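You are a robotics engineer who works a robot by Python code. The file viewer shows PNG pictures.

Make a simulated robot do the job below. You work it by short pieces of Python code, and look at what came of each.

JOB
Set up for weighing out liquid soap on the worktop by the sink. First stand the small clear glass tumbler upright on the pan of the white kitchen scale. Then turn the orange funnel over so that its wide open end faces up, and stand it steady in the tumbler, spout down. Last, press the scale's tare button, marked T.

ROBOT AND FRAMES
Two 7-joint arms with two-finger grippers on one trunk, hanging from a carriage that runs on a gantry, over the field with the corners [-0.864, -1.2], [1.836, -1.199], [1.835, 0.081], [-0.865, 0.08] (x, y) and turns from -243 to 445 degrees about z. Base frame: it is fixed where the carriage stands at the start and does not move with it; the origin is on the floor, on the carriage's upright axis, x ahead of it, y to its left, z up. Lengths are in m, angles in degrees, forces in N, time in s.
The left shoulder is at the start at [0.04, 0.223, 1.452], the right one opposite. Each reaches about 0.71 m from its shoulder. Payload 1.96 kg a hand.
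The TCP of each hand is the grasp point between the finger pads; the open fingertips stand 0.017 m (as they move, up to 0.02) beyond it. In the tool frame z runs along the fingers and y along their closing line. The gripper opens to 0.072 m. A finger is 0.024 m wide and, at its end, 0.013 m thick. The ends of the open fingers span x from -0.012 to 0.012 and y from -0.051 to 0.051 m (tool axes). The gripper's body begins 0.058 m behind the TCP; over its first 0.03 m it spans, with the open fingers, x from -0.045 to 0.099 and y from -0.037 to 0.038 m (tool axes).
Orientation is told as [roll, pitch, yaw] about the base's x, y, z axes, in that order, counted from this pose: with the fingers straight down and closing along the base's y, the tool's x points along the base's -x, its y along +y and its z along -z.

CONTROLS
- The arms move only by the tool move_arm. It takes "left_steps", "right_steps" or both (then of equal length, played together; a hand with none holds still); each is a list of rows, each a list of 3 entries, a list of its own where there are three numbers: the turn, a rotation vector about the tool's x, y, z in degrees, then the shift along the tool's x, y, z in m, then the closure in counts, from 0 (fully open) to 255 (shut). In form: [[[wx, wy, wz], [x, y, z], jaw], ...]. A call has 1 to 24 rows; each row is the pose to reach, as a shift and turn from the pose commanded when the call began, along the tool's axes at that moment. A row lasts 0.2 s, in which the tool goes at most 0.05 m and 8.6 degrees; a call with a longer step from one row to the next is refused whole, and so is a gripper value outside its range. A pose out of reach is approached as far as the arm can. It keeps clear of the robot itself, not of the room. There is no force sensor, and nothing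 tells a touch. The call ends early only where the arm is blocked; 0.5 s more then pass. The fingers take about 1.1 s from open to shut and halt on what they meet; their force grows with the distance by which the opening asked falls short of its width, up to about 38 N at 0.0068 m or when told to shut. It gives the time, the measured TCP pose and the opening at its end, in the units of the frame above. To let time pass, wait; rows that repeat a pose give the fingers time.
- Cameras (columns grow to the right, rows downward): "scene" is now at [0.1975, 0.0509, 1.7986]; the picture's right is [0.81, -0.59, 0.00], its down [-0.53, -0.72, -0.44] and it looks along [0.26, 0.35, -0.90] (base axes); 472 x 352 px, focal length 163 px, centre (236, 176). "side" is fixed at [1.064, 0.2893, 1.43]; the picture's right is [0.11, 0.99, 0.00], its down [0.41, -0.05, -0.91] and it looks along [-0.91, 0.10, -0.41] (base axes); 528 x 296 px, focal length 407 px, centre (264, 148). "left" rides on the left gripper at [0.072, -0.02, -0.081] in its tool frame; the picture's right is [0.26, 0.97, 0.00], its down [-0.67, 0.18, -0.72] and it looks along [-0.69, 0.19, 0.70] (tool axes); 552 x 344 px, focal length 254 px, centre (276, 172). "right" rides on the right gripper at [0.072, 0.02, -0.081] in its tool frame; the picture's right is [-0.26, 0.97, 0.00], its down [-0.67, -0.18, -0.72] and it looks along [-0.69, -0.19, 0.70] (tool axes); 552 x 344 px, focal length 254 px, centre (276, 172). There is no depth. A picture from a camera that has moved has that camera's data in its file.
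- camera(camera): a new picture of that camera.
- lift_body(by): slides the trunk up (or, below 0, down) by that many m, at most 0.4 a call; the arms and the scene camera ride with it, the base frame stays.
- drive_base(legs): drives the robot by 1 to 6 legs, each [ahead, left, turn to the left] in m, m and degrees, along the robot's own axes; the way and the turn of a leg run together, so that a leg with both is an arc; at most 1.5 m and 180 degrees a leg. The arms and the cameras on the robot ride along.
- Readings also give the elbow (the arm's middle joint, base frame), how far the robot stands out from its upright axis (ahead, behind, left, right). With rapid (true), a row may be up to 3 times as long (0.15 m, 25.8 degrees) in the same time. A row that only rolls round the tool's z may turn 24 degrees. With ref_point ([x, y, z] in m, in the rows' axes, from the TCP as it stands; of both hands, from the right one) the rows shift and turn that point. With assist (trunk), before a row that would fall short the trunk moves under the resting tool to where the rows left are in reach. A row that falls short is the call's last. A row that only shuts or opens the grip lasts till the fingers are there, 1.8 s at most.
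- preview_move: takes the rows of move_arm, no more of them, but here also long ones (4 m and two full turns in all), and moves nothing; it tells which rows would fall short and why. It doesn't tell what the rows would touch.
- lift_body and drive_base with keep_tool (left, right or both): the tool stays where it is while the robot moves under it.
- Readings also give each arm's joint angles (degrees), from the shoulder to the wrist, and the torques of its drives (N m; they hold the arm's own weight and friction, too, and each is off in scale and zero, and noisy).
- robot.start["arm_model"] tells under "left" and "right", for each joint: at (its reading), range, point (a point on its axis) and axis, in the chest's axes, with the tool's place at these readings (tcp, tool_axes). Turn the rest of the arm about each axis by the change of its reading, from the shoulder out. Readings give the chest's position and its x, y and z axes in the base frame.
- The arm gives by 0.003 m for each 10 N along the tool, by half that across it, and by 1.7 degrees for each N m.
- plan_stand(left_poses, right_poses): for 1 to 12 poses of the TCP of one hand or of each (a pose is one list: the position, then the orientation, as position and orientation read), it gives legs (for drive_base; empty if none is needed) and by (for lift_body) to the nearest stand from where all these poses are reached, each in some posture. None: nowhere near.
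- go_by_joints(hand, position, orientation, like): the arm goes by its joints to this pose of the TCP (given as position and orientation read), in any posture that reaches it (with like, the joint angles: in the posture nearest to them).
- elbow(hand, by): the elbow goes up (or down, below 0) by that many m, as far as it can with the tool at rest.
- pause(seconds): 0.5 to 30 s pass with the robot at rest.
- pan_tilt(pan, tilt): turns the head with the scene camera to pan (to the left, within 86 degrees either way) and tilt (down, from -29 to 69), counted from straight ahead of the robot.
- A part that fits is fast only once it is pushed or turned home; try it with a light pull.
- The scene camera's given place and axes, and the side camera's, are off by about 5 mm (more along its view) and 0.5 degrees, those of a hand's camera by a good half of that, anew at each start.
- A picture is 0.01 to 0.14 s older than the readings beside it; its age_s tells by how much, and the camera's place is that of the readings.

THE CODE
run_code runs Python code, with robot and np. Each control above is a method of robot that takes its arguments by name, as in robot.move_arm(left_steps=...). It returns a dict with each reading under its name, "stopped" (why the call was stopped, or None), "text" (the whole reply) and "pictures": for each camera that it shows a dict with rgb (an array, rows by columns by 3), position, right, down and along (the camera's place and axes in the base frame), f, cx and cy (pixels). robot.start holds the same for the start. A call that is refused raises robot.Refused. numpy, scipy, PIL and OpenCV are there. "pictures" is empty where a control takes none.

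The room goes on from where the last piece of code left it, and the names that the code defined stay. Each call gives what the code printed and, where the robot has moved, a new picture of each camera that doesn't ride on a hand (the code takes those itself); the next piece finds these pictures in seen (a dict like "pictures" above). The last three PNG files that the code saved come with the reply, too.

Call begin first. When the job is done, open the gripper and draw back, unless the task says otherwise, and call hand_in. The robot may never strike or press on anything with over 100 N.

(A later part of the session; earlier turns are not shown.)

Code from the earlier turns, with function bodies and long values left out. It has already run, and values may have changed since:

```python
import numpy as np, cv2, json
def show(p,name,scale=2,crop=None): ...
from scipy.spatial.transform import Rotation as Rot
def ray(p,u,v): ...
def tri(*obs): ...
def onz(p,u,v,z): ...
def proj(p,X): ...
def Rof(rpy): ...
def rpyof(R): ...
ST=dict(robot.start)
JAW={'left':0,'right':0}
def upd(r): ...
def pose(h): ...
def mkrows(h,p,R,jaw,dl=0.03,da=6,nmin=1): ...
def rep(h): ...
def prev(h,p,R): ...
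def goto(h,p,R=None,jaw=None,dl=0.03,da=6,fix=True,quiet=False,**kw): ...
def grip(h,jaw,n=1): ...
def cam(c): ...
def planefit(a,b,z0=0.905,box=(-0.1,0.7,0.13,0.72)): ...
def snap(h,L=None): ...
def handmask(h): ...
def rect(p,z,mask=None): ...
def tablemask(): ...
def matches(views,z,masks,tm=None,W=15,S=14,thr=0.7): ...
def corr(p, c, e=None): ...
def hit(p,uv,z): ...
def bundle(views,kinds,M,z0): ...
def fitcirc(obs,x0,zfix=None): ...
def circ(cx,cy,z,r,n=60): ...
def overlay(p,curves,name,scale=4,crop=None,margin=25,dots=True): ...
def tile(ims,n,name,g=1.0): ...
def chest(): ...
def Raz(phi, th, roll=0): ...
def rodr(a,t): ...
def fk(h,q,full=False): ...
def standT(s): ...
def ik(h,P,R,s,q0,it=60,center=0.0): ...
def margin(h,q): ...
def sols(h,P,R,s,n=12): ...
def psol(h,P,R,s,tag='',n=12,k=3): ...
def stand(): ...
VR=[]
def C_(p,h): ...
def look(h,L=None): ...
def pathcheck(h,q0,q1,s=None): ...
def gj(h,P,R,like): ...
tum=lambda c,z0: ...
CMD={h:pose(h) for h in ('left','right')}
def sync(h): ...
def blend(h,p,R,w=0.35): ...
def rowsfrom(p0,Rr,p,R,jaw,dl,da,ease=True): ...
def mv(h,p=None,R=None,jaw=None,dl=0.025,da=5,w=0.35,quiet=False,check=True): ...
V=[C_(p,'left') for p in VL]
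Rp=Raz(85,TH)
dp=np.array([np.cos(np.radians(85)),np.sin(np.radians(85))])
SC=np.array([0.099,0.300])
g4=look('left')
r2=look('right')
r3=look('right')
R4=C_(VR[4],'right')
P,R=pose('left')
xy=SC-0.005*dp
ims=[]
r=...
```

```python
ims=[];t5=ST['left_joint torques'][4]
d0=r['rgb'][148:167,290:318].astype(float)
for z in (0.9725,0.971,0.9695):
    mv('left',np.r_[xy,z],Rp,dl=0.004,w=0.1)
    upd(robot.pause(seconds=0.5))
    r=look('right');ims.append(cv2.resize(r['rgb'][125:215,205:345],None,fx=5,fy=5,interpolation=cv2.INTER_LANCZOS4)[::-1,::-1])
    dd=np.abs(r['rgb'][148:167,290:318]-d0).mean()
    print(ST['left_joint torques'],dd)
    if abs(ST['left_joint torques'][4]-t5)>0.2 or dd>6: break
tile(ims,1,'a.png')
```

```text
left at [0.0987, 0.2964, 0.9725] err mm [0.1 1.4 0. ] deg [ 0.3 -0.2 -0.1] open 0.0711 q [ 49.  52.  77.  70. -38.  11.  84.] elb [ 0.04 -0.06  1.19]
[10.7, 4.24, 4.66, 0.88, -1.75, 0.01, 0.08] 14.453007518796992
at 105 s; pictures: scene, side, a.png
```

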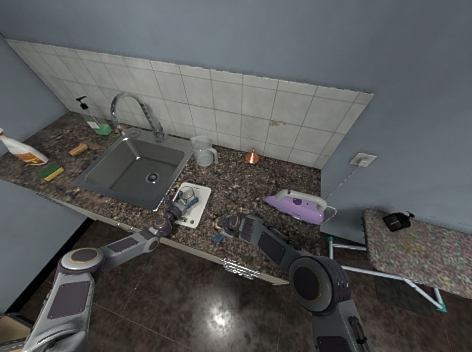

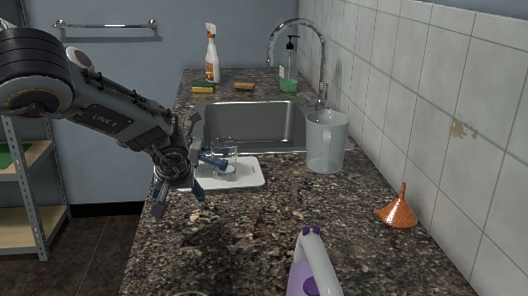

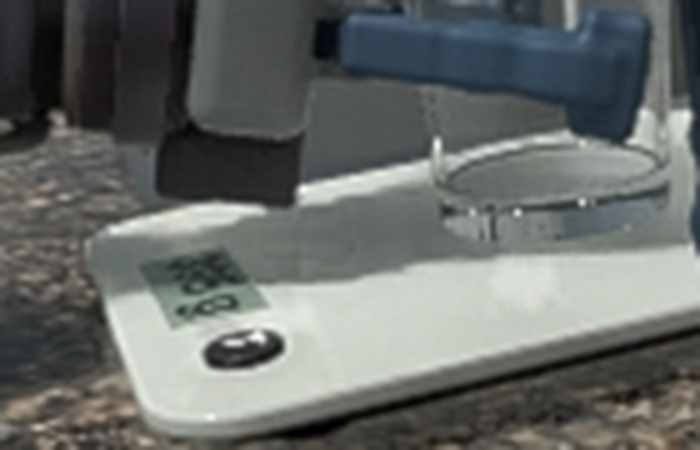

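```python
grip('left',0,2)
g5=look('left')
p0=CMD['left'][0].copy()
mv('left',p0-np.r_[0.012*dp,0],dl=0.003,w=0.1)
mv('left',p0-np.r_[0.07*dp,-0.004],dl=0.007,w=0.1)
g6=look('left');overlay(g6,tum(SC,.9275),'a.png',2,crop=(0,0,552,344))
mv('left',p0-np.r_[0.11*dp,-0.05],dl=0.015)
g7=look('left');overlay(g7,tum(SC,.9275),'b.png',2,crop=(0,0,552,344))
```

```text
left [0.098, 0.2962, 0.9721] [-0.1, 75.0, -95.2] open 0.0717 q [49.3, 51.6, 76.7, 69.2, -37.4, 10.6, 84.4] elb [0.0408, -0.0623, 1.1916]
left at [0.097, 0.2847, 0.9737] err mm [-0.5  1.5  1.2] deg [-0.   0.  -0.1] open 0.0717 q [ 49.  54.  76.  73. -39.  12.  83.] elb [ 0.03 -0.07  1.2 ]
left at [0.0933, 0.2259, 0.9761] err mm [ 0.8  0.5 -0.4] deg [-0.   0.  -0.1] open 0.0717 q [ 46.  62.  72.  86. -48.  14.  77.] elb [ 0.01 -0.1   1.21]
a.png crop (0, 0, 552, 344) scale 2
left at [0.089, 0.1859, 1.021] err mm [ 0.   0.3 -1.5] deg [-0.1  0.  -0.1] open 0.0717 q [ 48.  75.  70. 104. -49.  15.  71.] elb [-0.01 -0.13  1.25]
b.png crop (0, 0, 552, 344) scale 2
at 111 s; pictures: scene, side, a.png, b.png
```

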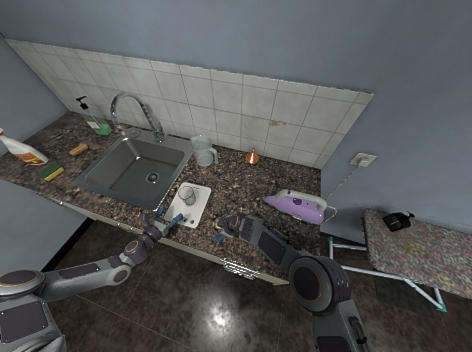

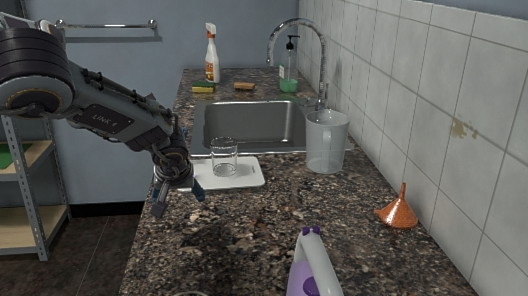

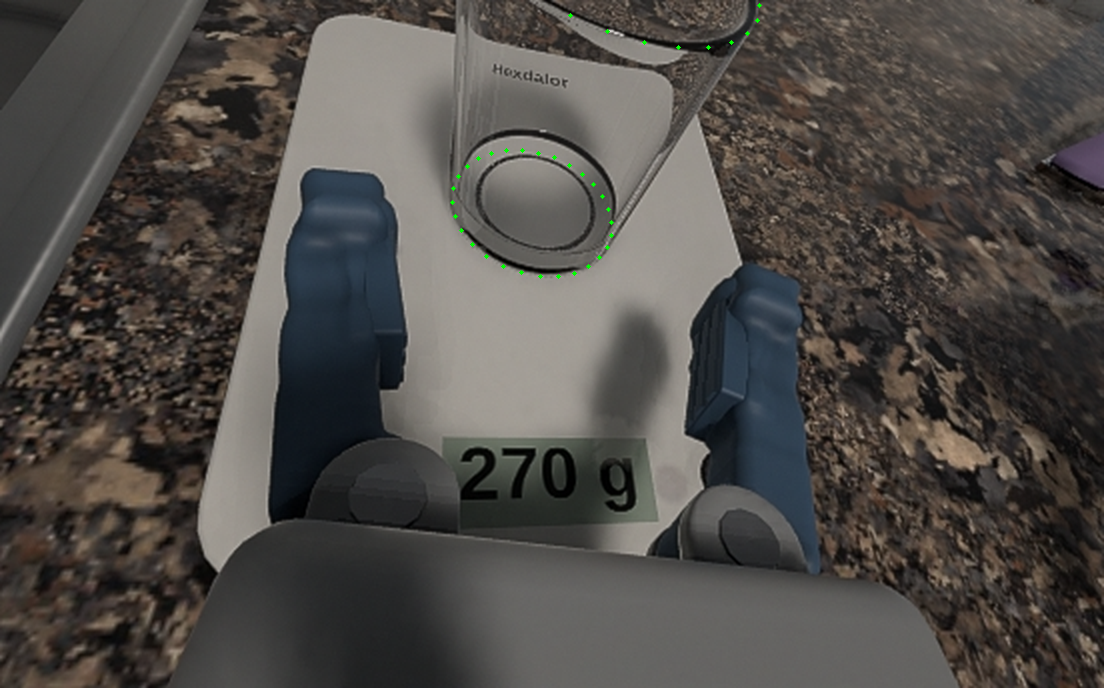

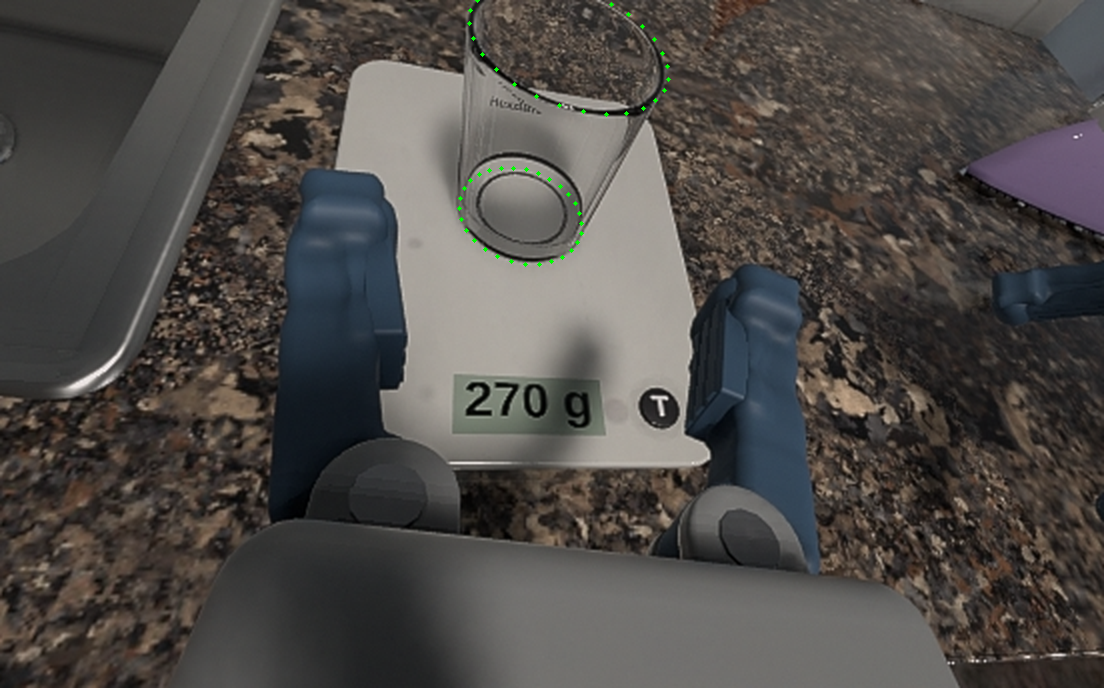

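```python
print('T',tri((g7,659/2,408/2),(r2,616/2,214/2),(r3,592/2,290/2)))
FS=np.array([0.3277,0.687,0.981])
for s in [(0.25,0.03,110,1.33),(0.22,0.05,100,1.30),(0.25,0.05,120,1.35)]:
    print(s)
    psol('right',FS,Raz(100,25),s,'spout')
    psol('right',FS+[0.02,-0.15,0.07],Raz(100,25),s,'pre')
for s in [(0.30,-0.2,90,1.33)]:
    print(s)
    H=np.array([0.32,0.33,1.05])
    psol('right',H+[0,0,0.07],Raz(112,25),s,'hold')
    d=np.array([np.cos(np.radians(67)),np.sin(np.radians(67)),0])
    for roll in (90,-90):
        psol('left',H-0.06*d,Raz(67,0,roll),s,'tab %d'%roll)
        psol('left',np.r_[SC,1.03]-0.06*d,Raz(67,0,roll),s,'put %d'%roll)
```

```text
T (array([0.1579, 0.2053, 0.9285]), [0.0007, 0.0009, 0.0003])
(0.25, 0.03, 110, 1.33)
spout m 59 [ 64.  36.  69.  62. -12.  36. 106.] elb [0.5  0.38 1.22] wr [0.35 0.53 1.05]
spout m 49 [ 49.  37.  98.  62. -14.  32.  82.] elb [0.51 0.35 1.19] wr [0.35 0.53 1.05]
spout m 27 [ 38.  33. 120.  62. -14.  29.  64.] elb [0.51 0.33 1.16] wr [0.35 0.53 1.05]
pre m 28 [ 91.  49.  29. 116. -45.  67.  93.] elb [0.56 0.38 1.31] wr [0.37 0.38 1.12]
pre m 27 [ 99.  41.  19. 117. -37.  70. 109.] elb [0.53 0.39 1.34] wr [0.37 0.38 1.12]
pre m 26 [ 17.  53. 121. 116. -42.  53.  43.] elb [0.61 0.27 1.17] wr [0.37 0.38 1.12]
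(0.22, 0.05, 100, 1.3)
spout m 48 [ 80.  26.  48.  65.  -6.  36. 124.] elb [0.48 0.38 1.24] wr [0.35 0.53 1.05]
spout m 38 [ 48.  31. 109.  65.  -8.  31.  69.] elb [0.51 0.33 1.15] wr [0.35 0.53 1.05]
spout m 30 [ 87.  18.  31.  65.  -4.  37. 142.] elb [0.46 0.39 1.26] wr [0.35 0.53 1.05]
pre m 25 [ 67.  57.  70. 119. -30.  60.  74.] elb [0.61 0.31 1.23] wr [0.37 0.38 1.12]
pre m 25 [ 49.  58.  91. 119. -30.  58.  64.] elb [0.61 0.28 1.19] wr [0.37 0.38 1.12]
pre m 25 [ 92.  50.  41. 119. -29.  63.  94.] elb [0.59 0.34 1.28] wr [0.37 0.38 1.12]
(0.25, 0.05, 120, 1.35)
spout m 60 [ 65.  50.  56.  75. -22.  45. 112.] elb [0.5  0.43 1.26] wr [0.35 0.53 1.05]
spout m 55 [ 43.  52.  92.  75. -24.  39.  88.] elb [0.52 0.4  1.22] wr [0.35 0.53 1.05]
spout m 29 [ 83.  38.  24.  76. -13.  51. 143.] elb [0.45 0.45 1.3 ] wr [0.35 0.53 1.05]
pre m 22 [ 98.  14. -17. 122. -62.  87. 134.] elb [0.36 0.45 1.36] wr [0.37 0.38 1.12]
pre m 21 [  97.   33.   24.  122.   63.   87. -147.] elb [0.43 0.46 1.35] wr [0.37 0.38 1.12]
pre m 19 [  2.  60. 121. 122. -65.  49.  35.] elb [0.6  0.32 1.2 ] wr [0.37 0.38 1.12]
(0.3, -0.2, 90, 1.33)
hold m 46 [ 91.  23.  64.  96.   9.  45. 115.] elb [0.6  0.09 1.32] wr [0.38 0.18 1.19]
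hold m 31 [ 49.  25. 116.  96.   8.  50.  64.] elb [0.61 0.04 1.18] wr [0.38 0.18 1.19]
hold m 5 [ 29.   9. 142.  96.   3.  51.  28.] elb [ 0.55 -0.02  1.11] wr [0.38 0.18 1.19]
tab 90 m 40 [ 27.  17. 106.  85. -42.  12. -59.] elb [ 0.02 -0.04  1.1 ] wr [0.23 0.12 1.05]
tab 90 m 24 [ 47.  18.  73.  81. -60.  27. -40.] elb [0.02 0.02 1.15] wr [0.23 0.12 1.05]
tab 90 m 8 [ 86. -15.   2.  82. -56.  81.  31.] elb [0.15 0.09 1.29] wr [0.23 0.12 1.05]
put 90 m 35 [ 17.  54. 112.  95. -41.  -6. -38.] elb [-0.12 -0.1   1.17] wr [0.01 0.09 1.03]
put 90 m 27 [ 38.  55.  79.  92. -57.   2. -29.] elb [-0.12 -0.06  1.19] wr [0.01 0.09 1.03]
put 90 m 14 [ 55.  50.  52.  89. -70.  10. -21.] elb [-0.11 -0.02  1.21] wr [0.01 0.09 1.03]
tab -90 m 7 [  87.  -16.    2.   82.  -53.   81. -146.] elb [0.15 0.09 1.29] wr [0.23 0.12 1.05]
tab -90 m 3 [  92.  -20.    4.   87.  -26.   84. -119.] elb [0.17 0.08 1.31] wr [0.23 0.12 1.05]
put -90 m 19 [ 43.  54.  73.  91. -60.   3. 153.] elb [-0.12 -0.05  1.2 ] wr [0.01 0.09 1.03]
put -90 m 9 [   4.  -14. -133.   89.   68.    9.   78.] elb [ 0.12 -0.12  1.07] wr [0.01 0.09 1.03]
put -90 m 0 [  17.  -22. -110.   85.   84.   23.   69.] elb [ 0.15 -0.08  1.09] wr [0.01 0.09 1.03]
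at 111 s; pictures: none, as the robot has not moved
```

```python
TB=np.array([0.1579,0.2053,0.9285])
mv('left',[0.10,0.185,1.14],Rp)
mv('right',[0.42,0.18,1.10],[0,-25,160])
mv('right',[0.56,0.18,1.16],[0,-20,110])
s=stand();Pr=[0.58,0.22,1.15];Rr=Raz(85,25)
psol('right',Pr,Rr,s,'r',n=20,k=5)
q1=ik('right',Pr,Rr,s,[80,35,55,110,-25,50,100],center=0.3)[0];print(q1)
pathcheck('right',ST['right_joint angles'],q1)
```

```text
left at [0.1011, 0.1857, 1.1394] err mm [ 1.1  0.7 -0.6] deg [0.  0.1 0.2] open 0.0717 q [ 64.  94.  78. 127. -25.  23.  73.] elb [-0.03 -0.19  1.31]
right at [0.42, 0.179, 1.1004] err mm [ 0.  -1.   0.4] deg [ 0.   0.  -0.1] open 0.0722 q [121.   6.  48. 103.  24. -10. -57.] elb [0.67 0.07 1.43]
right at [0.5603, 0.18, 1.1611] err mm [0.3 0.  1.1] deg [-0.2 -0.3  0. ] open 0.0722 q [138.  23.  46. 121.  45.  -8. -14.] elb [0.75 0.02 1.49]
r m 14 [ 38.  36. 132. 130.  45.  94. 106.] elb [ 0.81 -0.    1.16] wr [0.57 0.06 1.22]
r m 13 [ 50.  44. 112. 131.  17.  93.  95.] elb [0.83 0.01 1.2 ] wr [0.57 0.06 1.22]
r m 11 [ 128.  -12.   35.  129.   72.   44. -119.] elb [0.6  0.05 1.46] wr [0.57 0.06 1.22]
r m 1 [ 10. -12. 144. 128. -83.  47. -62.] elb [ 0.6  -0.1   1.08] wr [0.57 0.06 1.22]
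[ 66.1835425   46.26529945  88.49595776 131.48341036 -10.36326202  92.38488768  83.99084762]
0.00 tcp [0.562 0.181 1.161] low [0.511 0.17  1.142] elb [0.75 0.02 1.49]
0.17 tcp [0.494 0.18  1.146] low [0.532 0.195 1.11 ] elb [0.77 0.05 1.45]
0.33 tcp [0.447 0.182 1.155] low [0.469 0.185 1.105] elb [0.78 0.06 1.4 ]
0.50 tcp [0.433 0.195 1.174] low [0.43  0.185 1.12 ] elb [0.79 0.07 1.36]
0.67 tcp [0.456 0.213 1.185] low [0.426 0.202 1.141] elb [0.81 0.06 1.31]
0.83 tcp [0.509 0.227 1.178] low [0.513 0.153 1.143] elb [0.82 0.05 1.27]
1.00 tcp [0.58 0.22 1.15] low [0.611 0.145 1.134] elb [0.84 0.03 1.24]
at 119 s; pictures: scene, side
```

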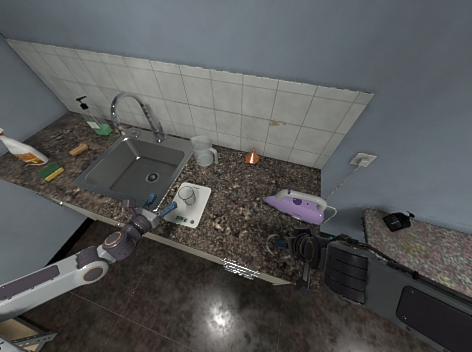

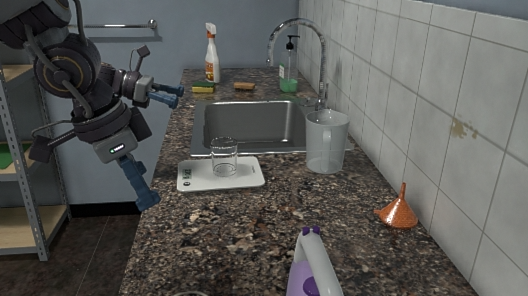

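```python
Pr=[0.53,0.25,1.15];Rr=Raz(100,25)
q1=ik('right',Pr,Rr,s,[80,35,55,110,-25,50,100],center=0.3)[0];print(q1)
pathcheck('right',ST['right_joint angles'],q1)
gj('right',Pr,Rr,q1);sync('right')
def driveto(x,y,hd,**kw):
    s=stand();c,C=standT(s);d=C.T@np.array([x-s[0],y-s[1],0])
    legs=[]
    if np.hypot(*d[:2])>0.003: legs.append([float(d[0]),float(d[1]),0])
    if abs(hd-s[2])>1: legs.append([0,0,float(hd-s[2])])
    r=upd(robot.drive_base(legs=legs,**kw))
    if r['stopped']: print('STOPPED',r['stopped'])
    sync('left');sync('right');print('stand',np.round(stand(),3));rep('left');rep('right')
driveto(0.25,0.0,106)
f2=look('right');show(f2,'a.png',2)
```

```text
[ 54.77263554  40.26177338 112.36344495 123.31908733  25.12215936  74.64286536  94.97646474]
0.00 tcp [0.562 0.181 1.161] low [0.511 0.17  1.142] elb [0.75 0.02 1.49]
0.17 tcp [0.493 0.175 1.143] low [0.534 0.188 1.109] elb [0.76 0.05 1.44]
0.33 tcp [0.442 0.173 1.147] low [0.468 0.171 1.099] elb [0.77 0.07 1.39]
0.50 tcp [0.418 0.184 1.161] low [0.421 0.168 1.108] elb [0.78 0.08 1.34]
0.67 tcp [0.425 0.206 1.172] low [0.401 0.185 1.128] elb [0.79 0.07 1.29]
0.83 tcp [0.465 0.233 1.17 ] low [0.486 0.159 1.141] elb [0.8  0.05 1.24]
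1.00 tcp [0.53 0.25 1.15] low [0.579 0.186 1.134] elb [0.82 0.03 1.2 ]
right [0.5299, 0.2482, 1.1512] [0.0, 65.0, -80.3] open 0.0722 q [54.4, 39.8, 114.0, 123.5, 28.1, 75.0, 96.7] elb [0.8162, 0.0268, 1.2008]
stand [  0.247   0.004 105.76    1.317]
left [-0.1913, 0.3138, 1.139] [-0.2, 75.0, -82.4] open 0.0717 q [64.0, 93.8, 77.7, 127.4, -24.9, 23.0, 73.5] elb [-0.232, -0.0851, 1.3082]
right [0.2144, 0.4723, 1.1503] [-0.1, 65.1, -67.2] open 0.0722 q [54.3, 39.8, 114.1, 123.5, 28.2, 74.9, 96.6] elb [0.5413, 0.3189, 1.2008]
at 124 s; pictures: scene, side, a.png
```

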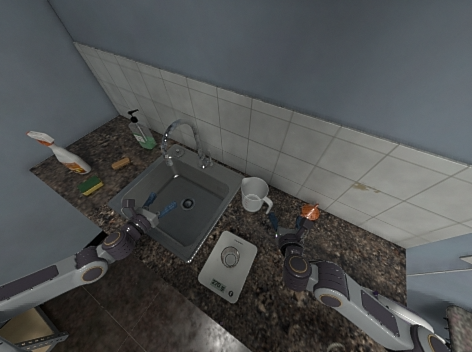

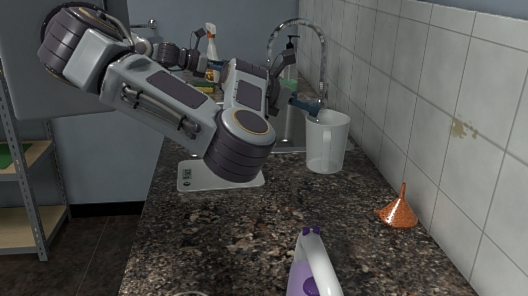

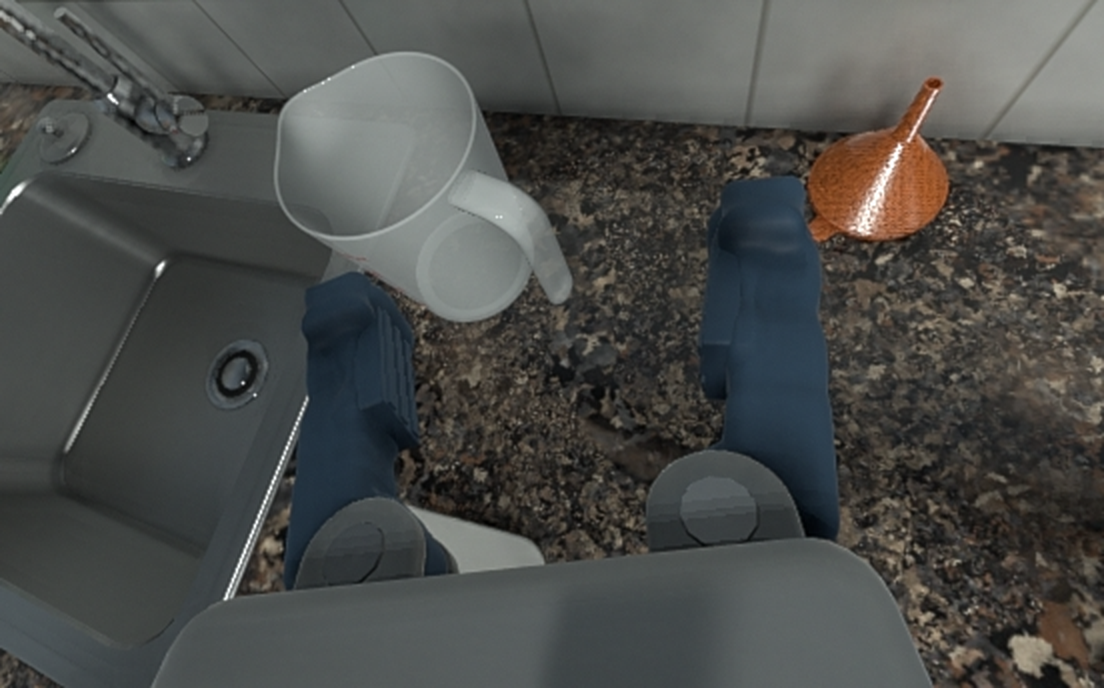

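```python
r=upd(robot.elbow(hand='right',by=0.07));rep('right');sync('right')
Rs=Raz(102,25);ds=np.array([np.cos(np.radians(102)),np.sin(np.radians(102)),0])
mv('right',FS-0.12*ds+[0,0,0.10],Rs)
f3=look('right')
mv('right',FS-0.065*ds+[0,0,0.025],Rs,dl=0.015)
f4=look('right')
fun=lambda c:[circ(c[0],c[1],.911,.0425,30),circ(c[0],c[1],.96,.0062,8),circ(c[0],c[1],.996,.0045,8)]
overlay(f3,fun(FS),'a.png',5);overlay(f4,fun(FS),'b.png',3,crop=(110,0,450,290))
```

```text
right [0.2141, 0.4719, 1.1506] [0.1, 65.1, -67.1] open 0.0722 q [77.4, 37.0, 95.6, 121.7, 56.9, 70.7, 139.6] elb [0.5196, 0.3526, 1.2706]
right at [0.354, 0.5693, 1.0809] err mm [ 1.4 -0.3 -0.1] deg [-0.3 -0.1  0. ] open 0.0722 q [ 93.  54.  52. 108.  -4.  53. 109.] elb [0.59 0.32 1.31]
right at [0.3396, 0.6233, 1.0073] err mm [-1.6 -0.1  1.3] deg [-0.1 -0.  -0.2] open 0.0722 q [ 80.  39.  52.  80. -10.  42. 114.] elb [0.54 0.34 1.26]
a.png crop (237, 41, 358, 176) scale 5
b.png crop (110, 0, 450, 290) scale 3
at 130 s; pictures: scene, side, a.png, b.png
```

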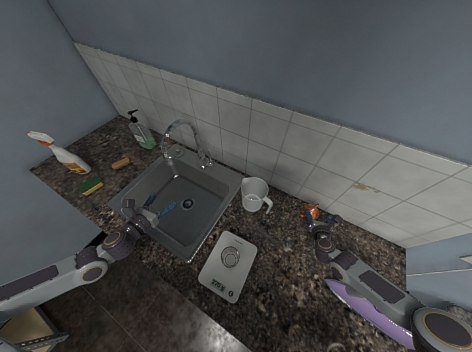

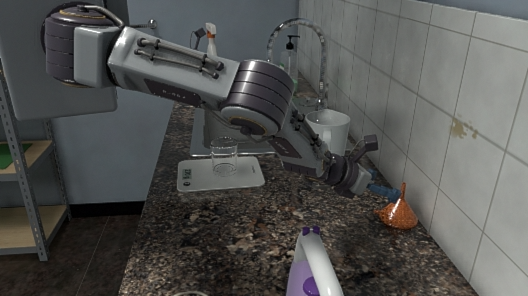

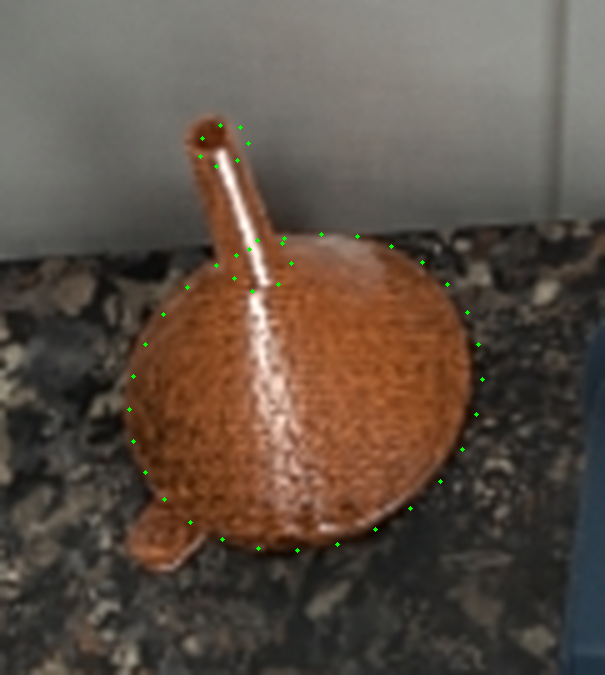

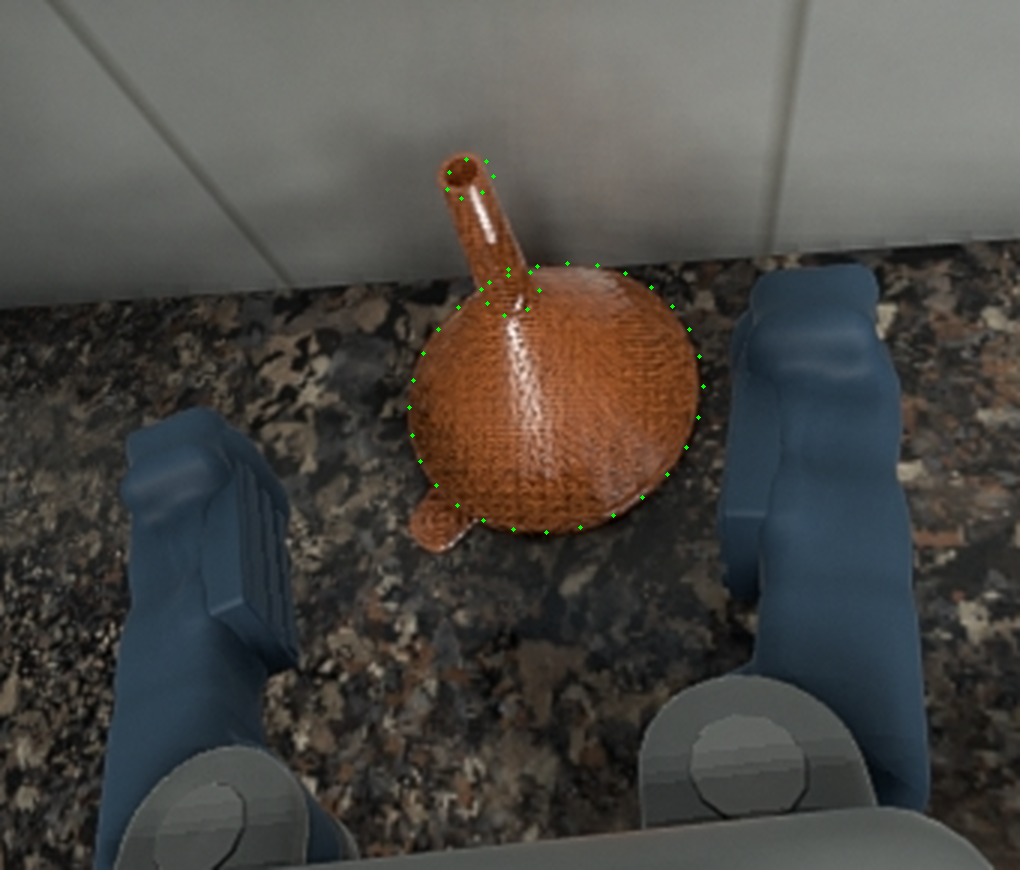

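```python
print(tri((f4,110+461/3,171/3),(f3,237+208/5,41+133/5),(f2,934/2,84/2),(V[3],68/1.5,282/1.5)))
FS=np.array([0.3264,0.6872,0.981])
grip('right',140)
mv('right',FS-0.04*ds+[0,0,0.008],Rs,dl=0.01)
mv('right',FS,Rs,dl=0.007,w=0.2)
f5=look('right');show(f5,'a.png',3,(110,0,450,290))
show(cam('side'),'s.png',7,(330,130,450,240))
```

```text
(array([0.326 , 0.6886, 0.9972]), [0.0006, 0.0011, 0.0018, 0.0013])
right [0.3396, 0.6233, 1.0072] [0.0, 64.9, -78.1] open 0.0321 q [80.3, 39.0, 52.1, 80.2, -10.3, 42.2, 114.1] elb [0.5353, 0.3429, 1.2616]
right at [0.334, 0.6479, 0.9885] err mm [-0.7 -0.2 -0.5] deg [-0.1  0.1  0.1] open 0.0321 q [ 76.  33.  54.  67.  -9.  36. 117.] elb [0.51 0.35 1.24]
right at [0.3255, 0.6871, 0.9812] err mm [-0.9 -0.1  0.2] deg [-0.2  0.  -0. ] open 0.0321 q [ 71.  24.  56.  46.  -6.  25. 120.] elb [0.47 0.35 1.22]
at 135 s; pictures: scene, side, a.png, s.png
```

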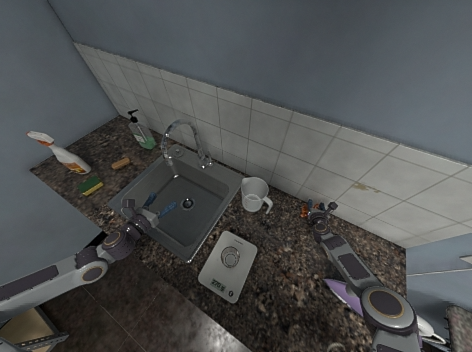

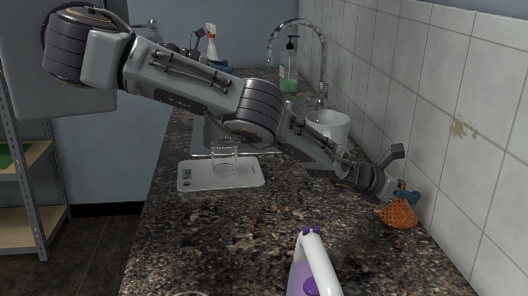

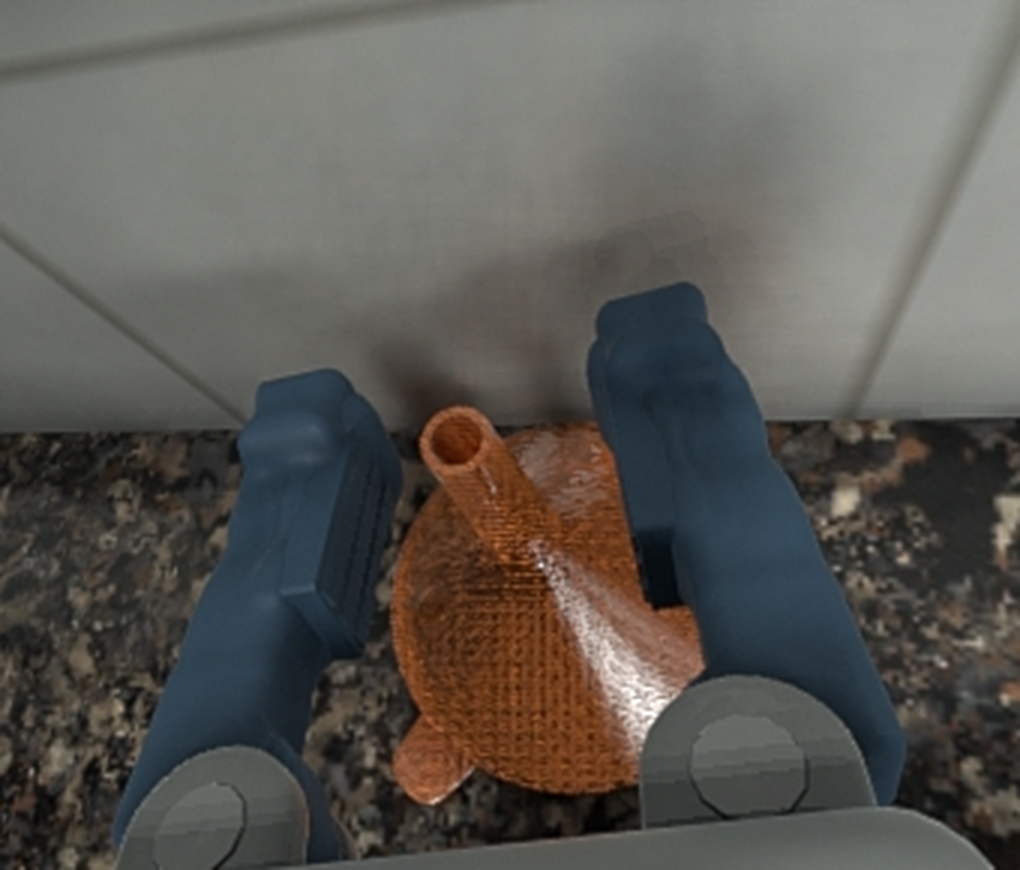

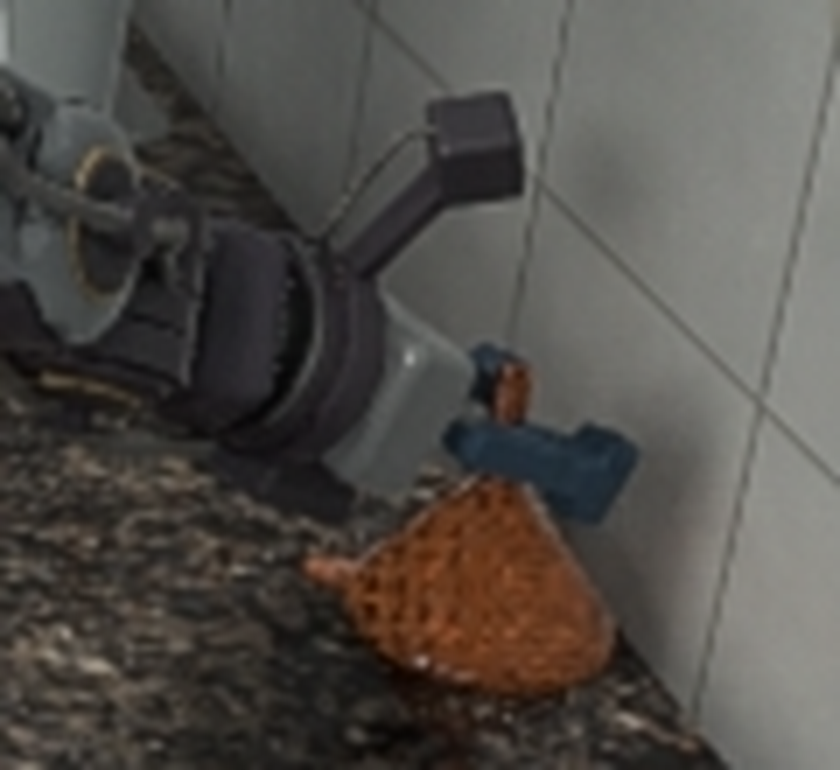

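```python
for j in (195,220,240,252): grip('right',j)
f6=look('right');Pf,Rf=pose('right')
show(f6,'a.png',3,(110,0,450,290))
show(cam('side'),'s.png',7,(330,130,450,240))
```

```text
right [0.3256, 0.6871, 0.9811] [-0.4, 65.4, -78.4] open 0.0171 q [71.0, 23.6, 56.3, 45.6, -6.9, 25.4, 120.1] elb [0.4649, 0.3473, 1.2209]
right [0.3256, 0.6871, 0.9811] [-0.4, 65.4, -78.4] open 0.0102 q [71.0, 23.6, 56.3, 45.6, -6.8, 25.4, 120.1] elb [0.4649, 0.3473, 1.2209]
right [0.3256, 0.6871, 0.9811] [-0.4, 65.4, -78.4] open 0.0057 q [71.0, 23.6, 56.3, 45.6, -6.8, 25.4, 120.1] elb [0.4649, 0.3473, 1.2209]
right [0.3256, 0.6871, 0.9811] [-0.4, 65.4, -78.4] open 0.0057 q [71.0, 23.6, 56.3, 45.6, -6.8, 25.4, 120.1] elb [0.4649, 0.3473, 1.2209]
at 142 s; pictures: scene, side, a.png, s.png
```

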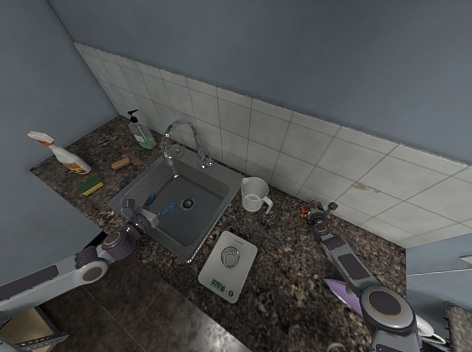

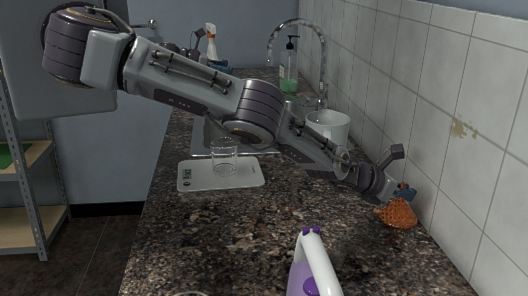

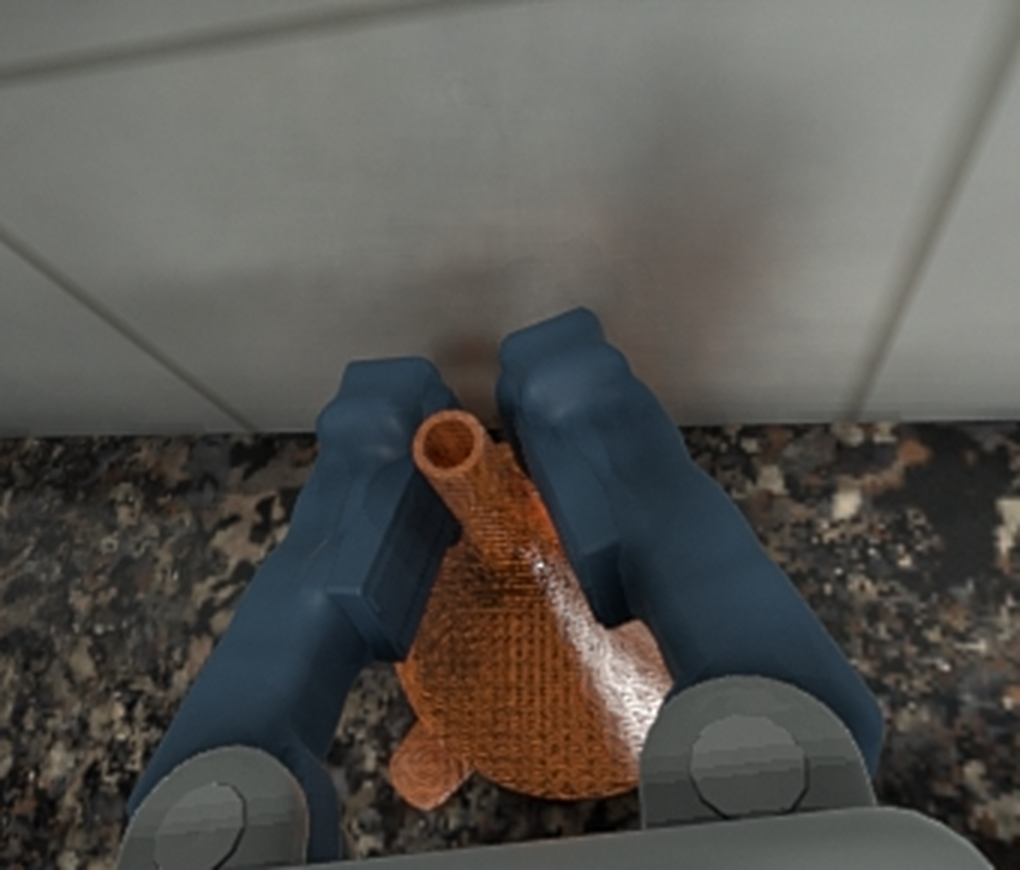

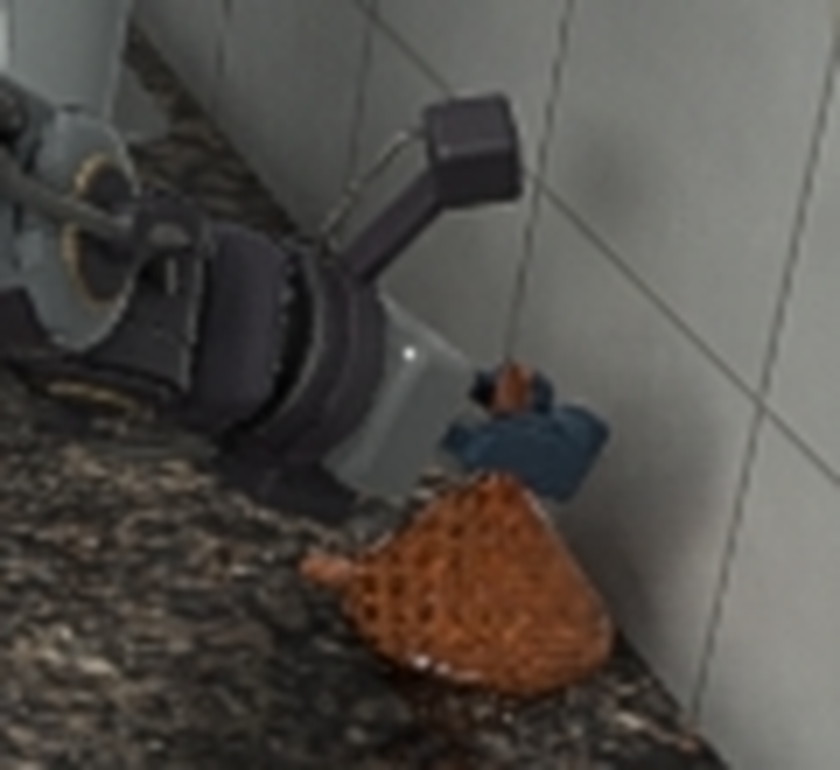

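```python
JAW['right']=255
p0=CMD['right'][0].copy()
mv('right',p0+[0,-0.008,0.015],dl=0.005)
f7=look('right')
mv('right',p0+[0.01,-0.09,0.09],dl=0.015)
f8=look('right')
tile([cv2.resize(g['rgb'][80:290,180:400],None,fx=3,fy=3,interpolation=cv2.INTER_LANCZOS4) for g in (f7,f8)],2,'a.png',0.8)
```

```text
right at [0.3281, 0.6785, 0.9946] err mm [ 1.9 -0.7 -1.4] deg [ 0.4  0.2 -0. ] open 0.0057 q [ 74.  28.  56.  55.  -6.  30. 119.] elb [0.48 0.35 1.24]
right at [0.3373, 0.5967, 1.0708] err mm [ 1.1 -0.5 -0.2] deg [ 0.3  0.2 -0. ] open 0.0057 q [ 91.  47.  53.  98.  -2.  49. 115.] elb [0.57 0.34 1.3 ]
at 146 s; pictures: scene, side, a.png
```

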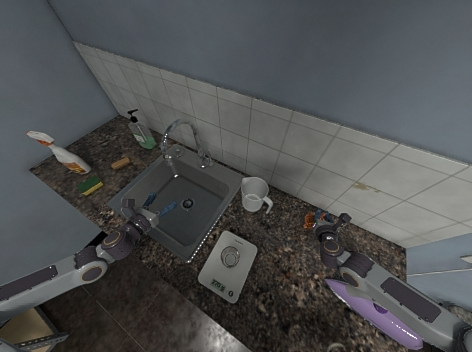

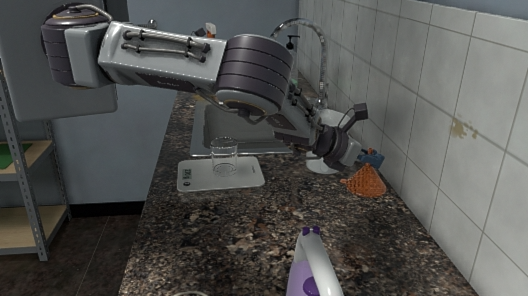

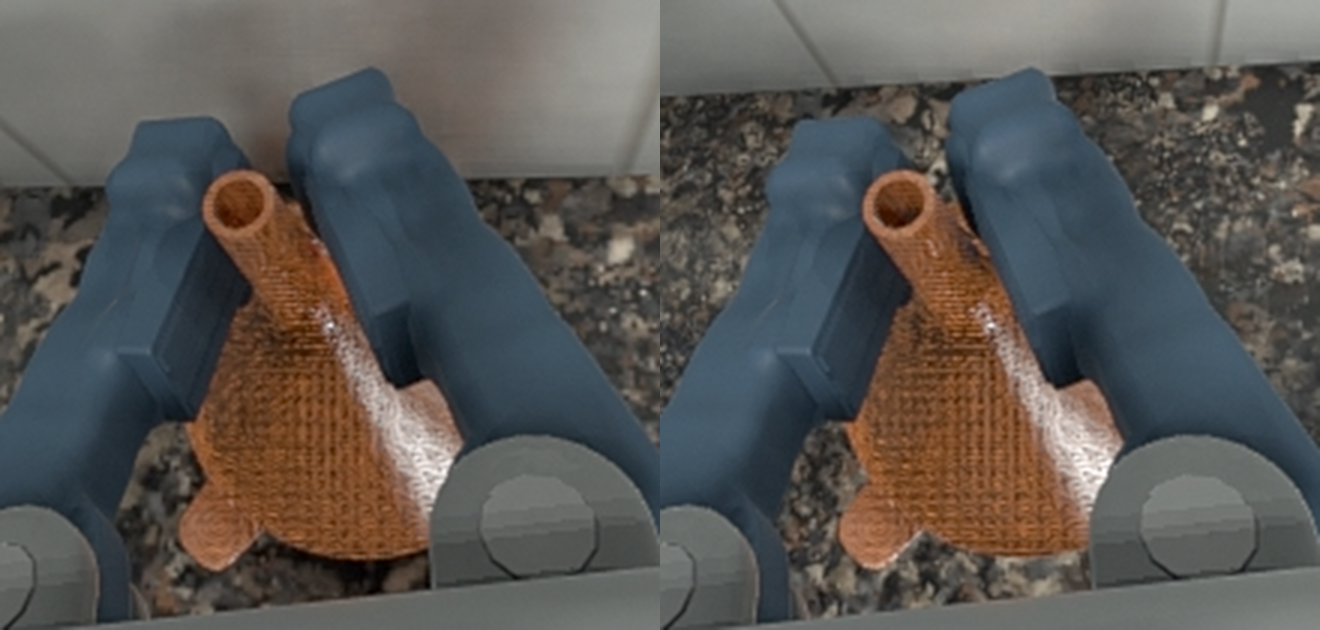

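```python
mv('right',[0.28,0.53,1.15],Raz(112,25))
driveto(0.30,-0.21,90)
s=stand()
HS=np.array([0.35,0.33,1.10])
for az in (110,120,130):
    psol('right',HS,Raz(az,25),s,'hold %d'%az,k=2)
    a=az-47;d=np.array([np.cos(np.radians(a)),np.sin(np.radians(a)),0])
    for roll in (-90,0,90):
        q0={-90:[30,20,100,85,-40,10,130],0:[30,20,100,85,-40,10,40],90:[30,20,100,85,-40,10,-50]}[roll]
        r=ik('left',HS-[0,0,0.07]-0.06*d,Raz(a,0,roll),s,q0,center=0.2)
        print('  left',a,roll,None if r is None else (r[0].round(0),r[1][3].round(2)))
```

```text
right at [0.2813, 0.5304, 1.1505] err mm [1.3 0.4 0.5] deg [ 0.  -0.  -0.1] open 0.0057 q [101.  51.  63. 119.  21.  54. 123.] elb [0.58 0.33 1.33]
stand [ 0.296 -0.205 89.834  1.315]
left [-0.0383, 0.2136, 1.1401] [-0.3, 75.0, -98.3] open 0.0717 q [64.2, 94.1, 77.9, 127.7, -24.4, 23.1, 73.7] elb [-0.1868, -0.1584, 1.3053]
right [0.4755, 0.2922, 1.1499] [0.0, 65.0, -83.8] open 0.0057 q [100.8, 51.0, 63.1, 119.3, 20.6, 53.6, 122.4] elb [0.7087, 0.016, 1.3351]
hold 110 m 46 [ 96.  25.  56.  98.   5.  44. 119.] elb [0.61 0.08 1.32] wr [0.4  0.18 1.17]
hold 110 m 35 [ 52.  31. 112.  98.   8.  48.  70.] elb [0.63 0.03 1.18] wr [0.4  0.18 1.17]
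  left 63 -90 (array([ 31.,  14., 101.,  78., -41.,  11., 126.]), array([ 0.04, -0.02,  1.1 ]))
  left 63 0 (array([ 32.,  14., 100.,  78., -42.,  12.,  37.]), array([ 0.04, -0.02,  1.1 ]))
  left 63 90 (array([ 32.,  14., 100.,  78., -42.,  12., -53.]), array([ 0.04, -0.02,  1.1 ]))
hold 120 m 47 [ 98.  27.  50.  97.  -5.  32. 111.] elb [0.62 0.08 1.33] wr [0.43 0.19 1.17]
hold 120 m 30 [ 51.  33. 117.  96.  17.  35.  68.] elb [0.64 0.02 1.18] wr [0.43 0.19 1.17]
  left 73 -90 (array([ 28.,   5., 102.,  73., -52.,  15., 119.]), array([ 0.08, -0.04,  1.09]))
  left 73 0 (array([ 29.,   5., 101.,  73., -52.,  15.,  29.]), array([ 0.08, -0.03,  1.09]))
  left 73 90 (array([ 29.,   5., 101.,  73., -52.,  15., -61.]), array([ 0.08, -0.03,  1.09]))
hold 130 m 51 [ 95.  31.  53.  93.  -7.  18. 102.] elb [0.64 0.07 1.32] wr [0.45 0.21 1.17]
hold 130 m 43 [106.  20.  32.  93. -19.  20. 116.] elb [0.6  0.08 1.36] wr [0.45 0.21 1.17]
  left 83 -90 (array([ 26.,  -7., 103.,  61., -62.,  15., 114.]), array([ 0.13, -0.05,  1.09]))
  left 83 0 (array([ 26.,  -7., 103.,  61., -62.,  16.,  25.]), array([ 0.13, -0.04,  1.09]))
  left 83 90 (array([ 26.,  -7., 103.,  61., -62.,  16., -65.]), array([ 0.13, -0.04,  1.09]))
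at 151 s; pictures: scene, side
```

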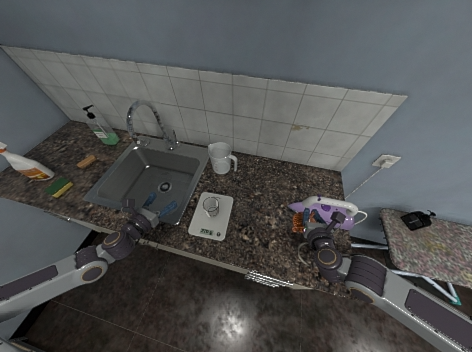

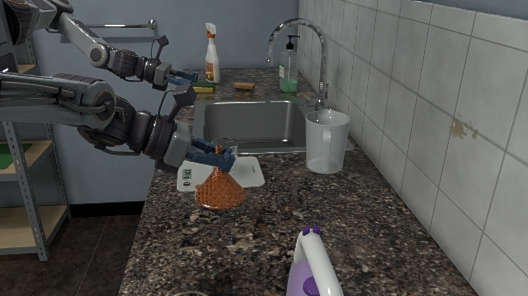

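```python
for u,v in [(411,533),(441,551),(432,490),(473,522)]: print(onz(f4,110+u/3,v/3,0.9125))
for u,v in [(392,765),(432,805),(418,722),(473,770)]: print(onz(f5,110+u/3,v/3,0.9125))
HS=np.array([0.37,0.33,1.075]);Rh=Raz(117,25)
mv('right',HS+[0,0,0.04],Rh);mv('right',HS,Rh,dl=0.015)
AZ=70;dt=np.array([np.cos(np.radians(AZ)),np.sin(np.radians(AZ)),0])
mv('left',[0.25,0.19,1.12],Raz(AZ,10))
mv('left',np.array([0.37,0.33,1.01])-0.15*dt,Raz(AZ,0))
h1=look('left');show(h1,'a.png',2)
```

```text
[0.2917 0.643  0.9125]
[0.3012 0.638  0.9125]
[0.2963 0.6558 0.9125]
[0.3095 0.6466 0.9125]
[0.2894 0.6472 0.9125]
[0.2996 0.64   0.9125]
[0.2942 0.6567 0.9125]
[0.3079 0.6479 0.9125]
right at [0.371, 0.3296, 1.1161] err mm [ 1.  -0.4  1.1] deg [ 0.3 -0.2 -0.2] open 0.0057 q [ 95.  34.  59. 100.   2.  35. 107.] elb [0.65 0.07 1.32]
right at [0.3694, 0.3289, 1.0743] err mm [-0.6 -1.1 -0.7] deg [-0.3  0.2 -0.1] open 0.0057 q [ 89.  32.  56.  96.  -6.  34. 104.] elb [0.64 0.07 1.3 ]
left at [0.2518, 0.1893, 1.1192] err mm [ 1.8 -0.7 -0.8] deg [-0.   0.2  0.1] open 0.0717 q [ 42.  32.  81. 126. -73.  46.  12.] elb [-0.04 -0.01  1.14]
left at [0.3194, 0.1882, 1.0092] err mm [ 0.7 -0.8 -0.8] deg [-0.2 -0.1 -0.3] open 0.0717 q [ 31.  12.  77.  84. -72.  22.  30.] elb [ 0.05 -0.04  1.09]
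at 160 s; pictures: scene, side, a.png
```

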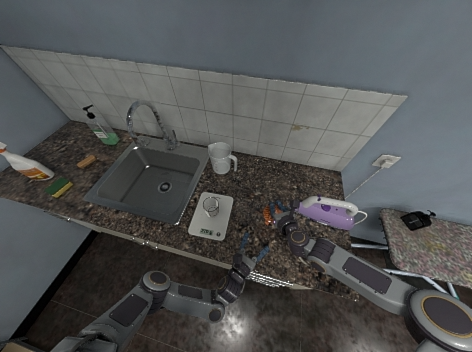

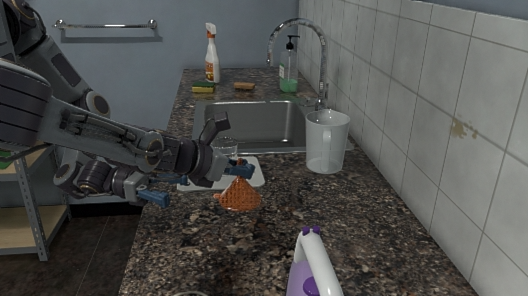

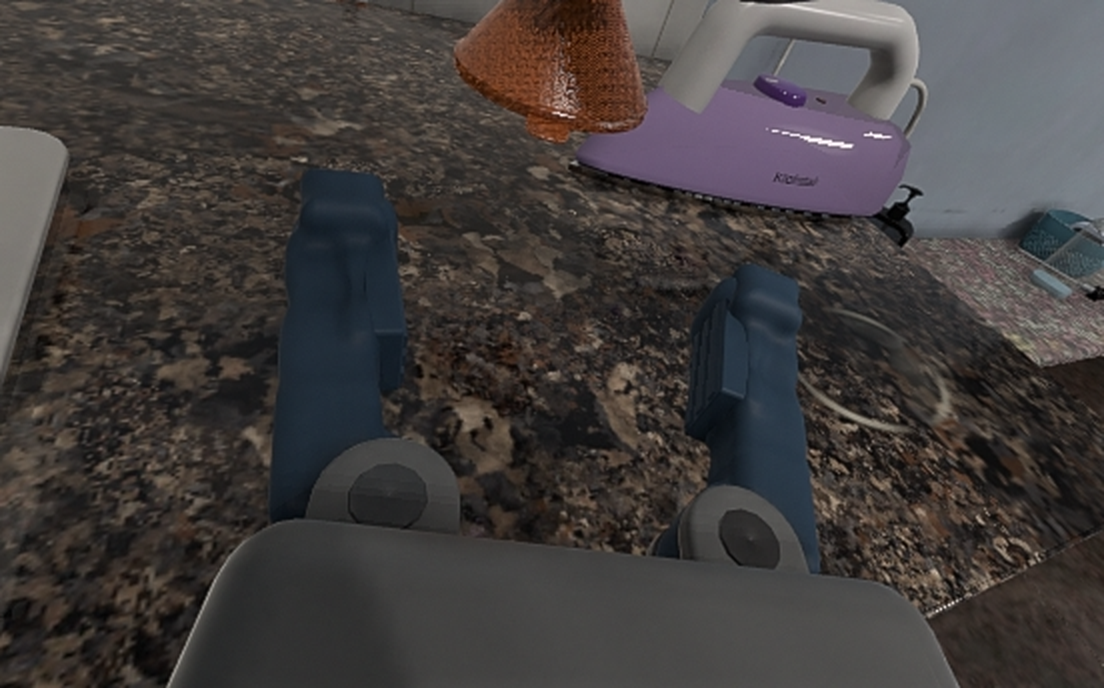

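```python
# funnel frame: origin rim centre, x to tab, z to spout
ta=np.arctan2(0.642-0.6875,0.2955-0.3262);print(np.degrees(ta))
FW=(np.array([0.3262,0.6875,0.910]),Rot.from_euler('z',ta).as_matrix())
FinR=(Rf.T@(FW[0]-Pf),Rf.T@FW[1])
def fpose(h,F):
    P,R=pose(h);return P+R@F[0],R@F[1]
def fmodel(F):
    c=[circ(0,0,0.001,.0425,40),circ(0,0,.05,.0062,8),circ(0,0,.087,.0045,8),np.array([[.042,.008,.002],[.0555,.0055,.002],[.0555,-.0055,.002],[.042,-.008,.002]])]
    return [F[0]+x@F[1].T for x in c]
F=fpose('right',FinR);print(F)
mv('left',None,Raz(AZ,0,-45),jaw=150,da=8)
h2=look('left')
mv('left',np.r_[F[0][:2],F[0][2]+0.002]-0.115*dt,Raz(AZ,0,-90),da=8)
h3=look('left')
overlay(h1,fmodel(F),'a.png',6,crop=(215,0,335,90));overlay(h2,fmodel(F),'b.png',6);overlay(h3,fmodel(F),'c.png',4)
```

```text
-124.00853497626753
(array([0.36986707, 0.32990378, 1.00419974]), array([[-0.32783036,  0.94473283, -0.00266994],
       [-0.94469454, -0.32778778,  0.01036285],
       [ 0.00891495,  0.00591954,  0.99994274]]))
left at [0.3179, 0.1896, 1.0102] err mm [-1.   0.9  0.5] deg [ 0.2  0.  -0. ] open 0.0295 q [ 25.  13.  86.  86. -67.  16.  71.] elb [ 0.05 -0.06  1.08]
left at [0.3296, 0.2208, 1.0062] err mm [-0.9 -1.   0. ] deg [-0.1  0.1  0.1] open 0.0295 q [ 22.   9.  97.  79. -56.  12. 116.] elb [ 0.06 -0.06  1.07]
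a.png crop (215, 0, 335, 90) scale 6
b.png crop (216, 0, 400, 111) scale 6
c.png crop (238, 0, 407, 133) scale 4
at 164 s; pictures: scene, side, a.png, b.png, c.png
```

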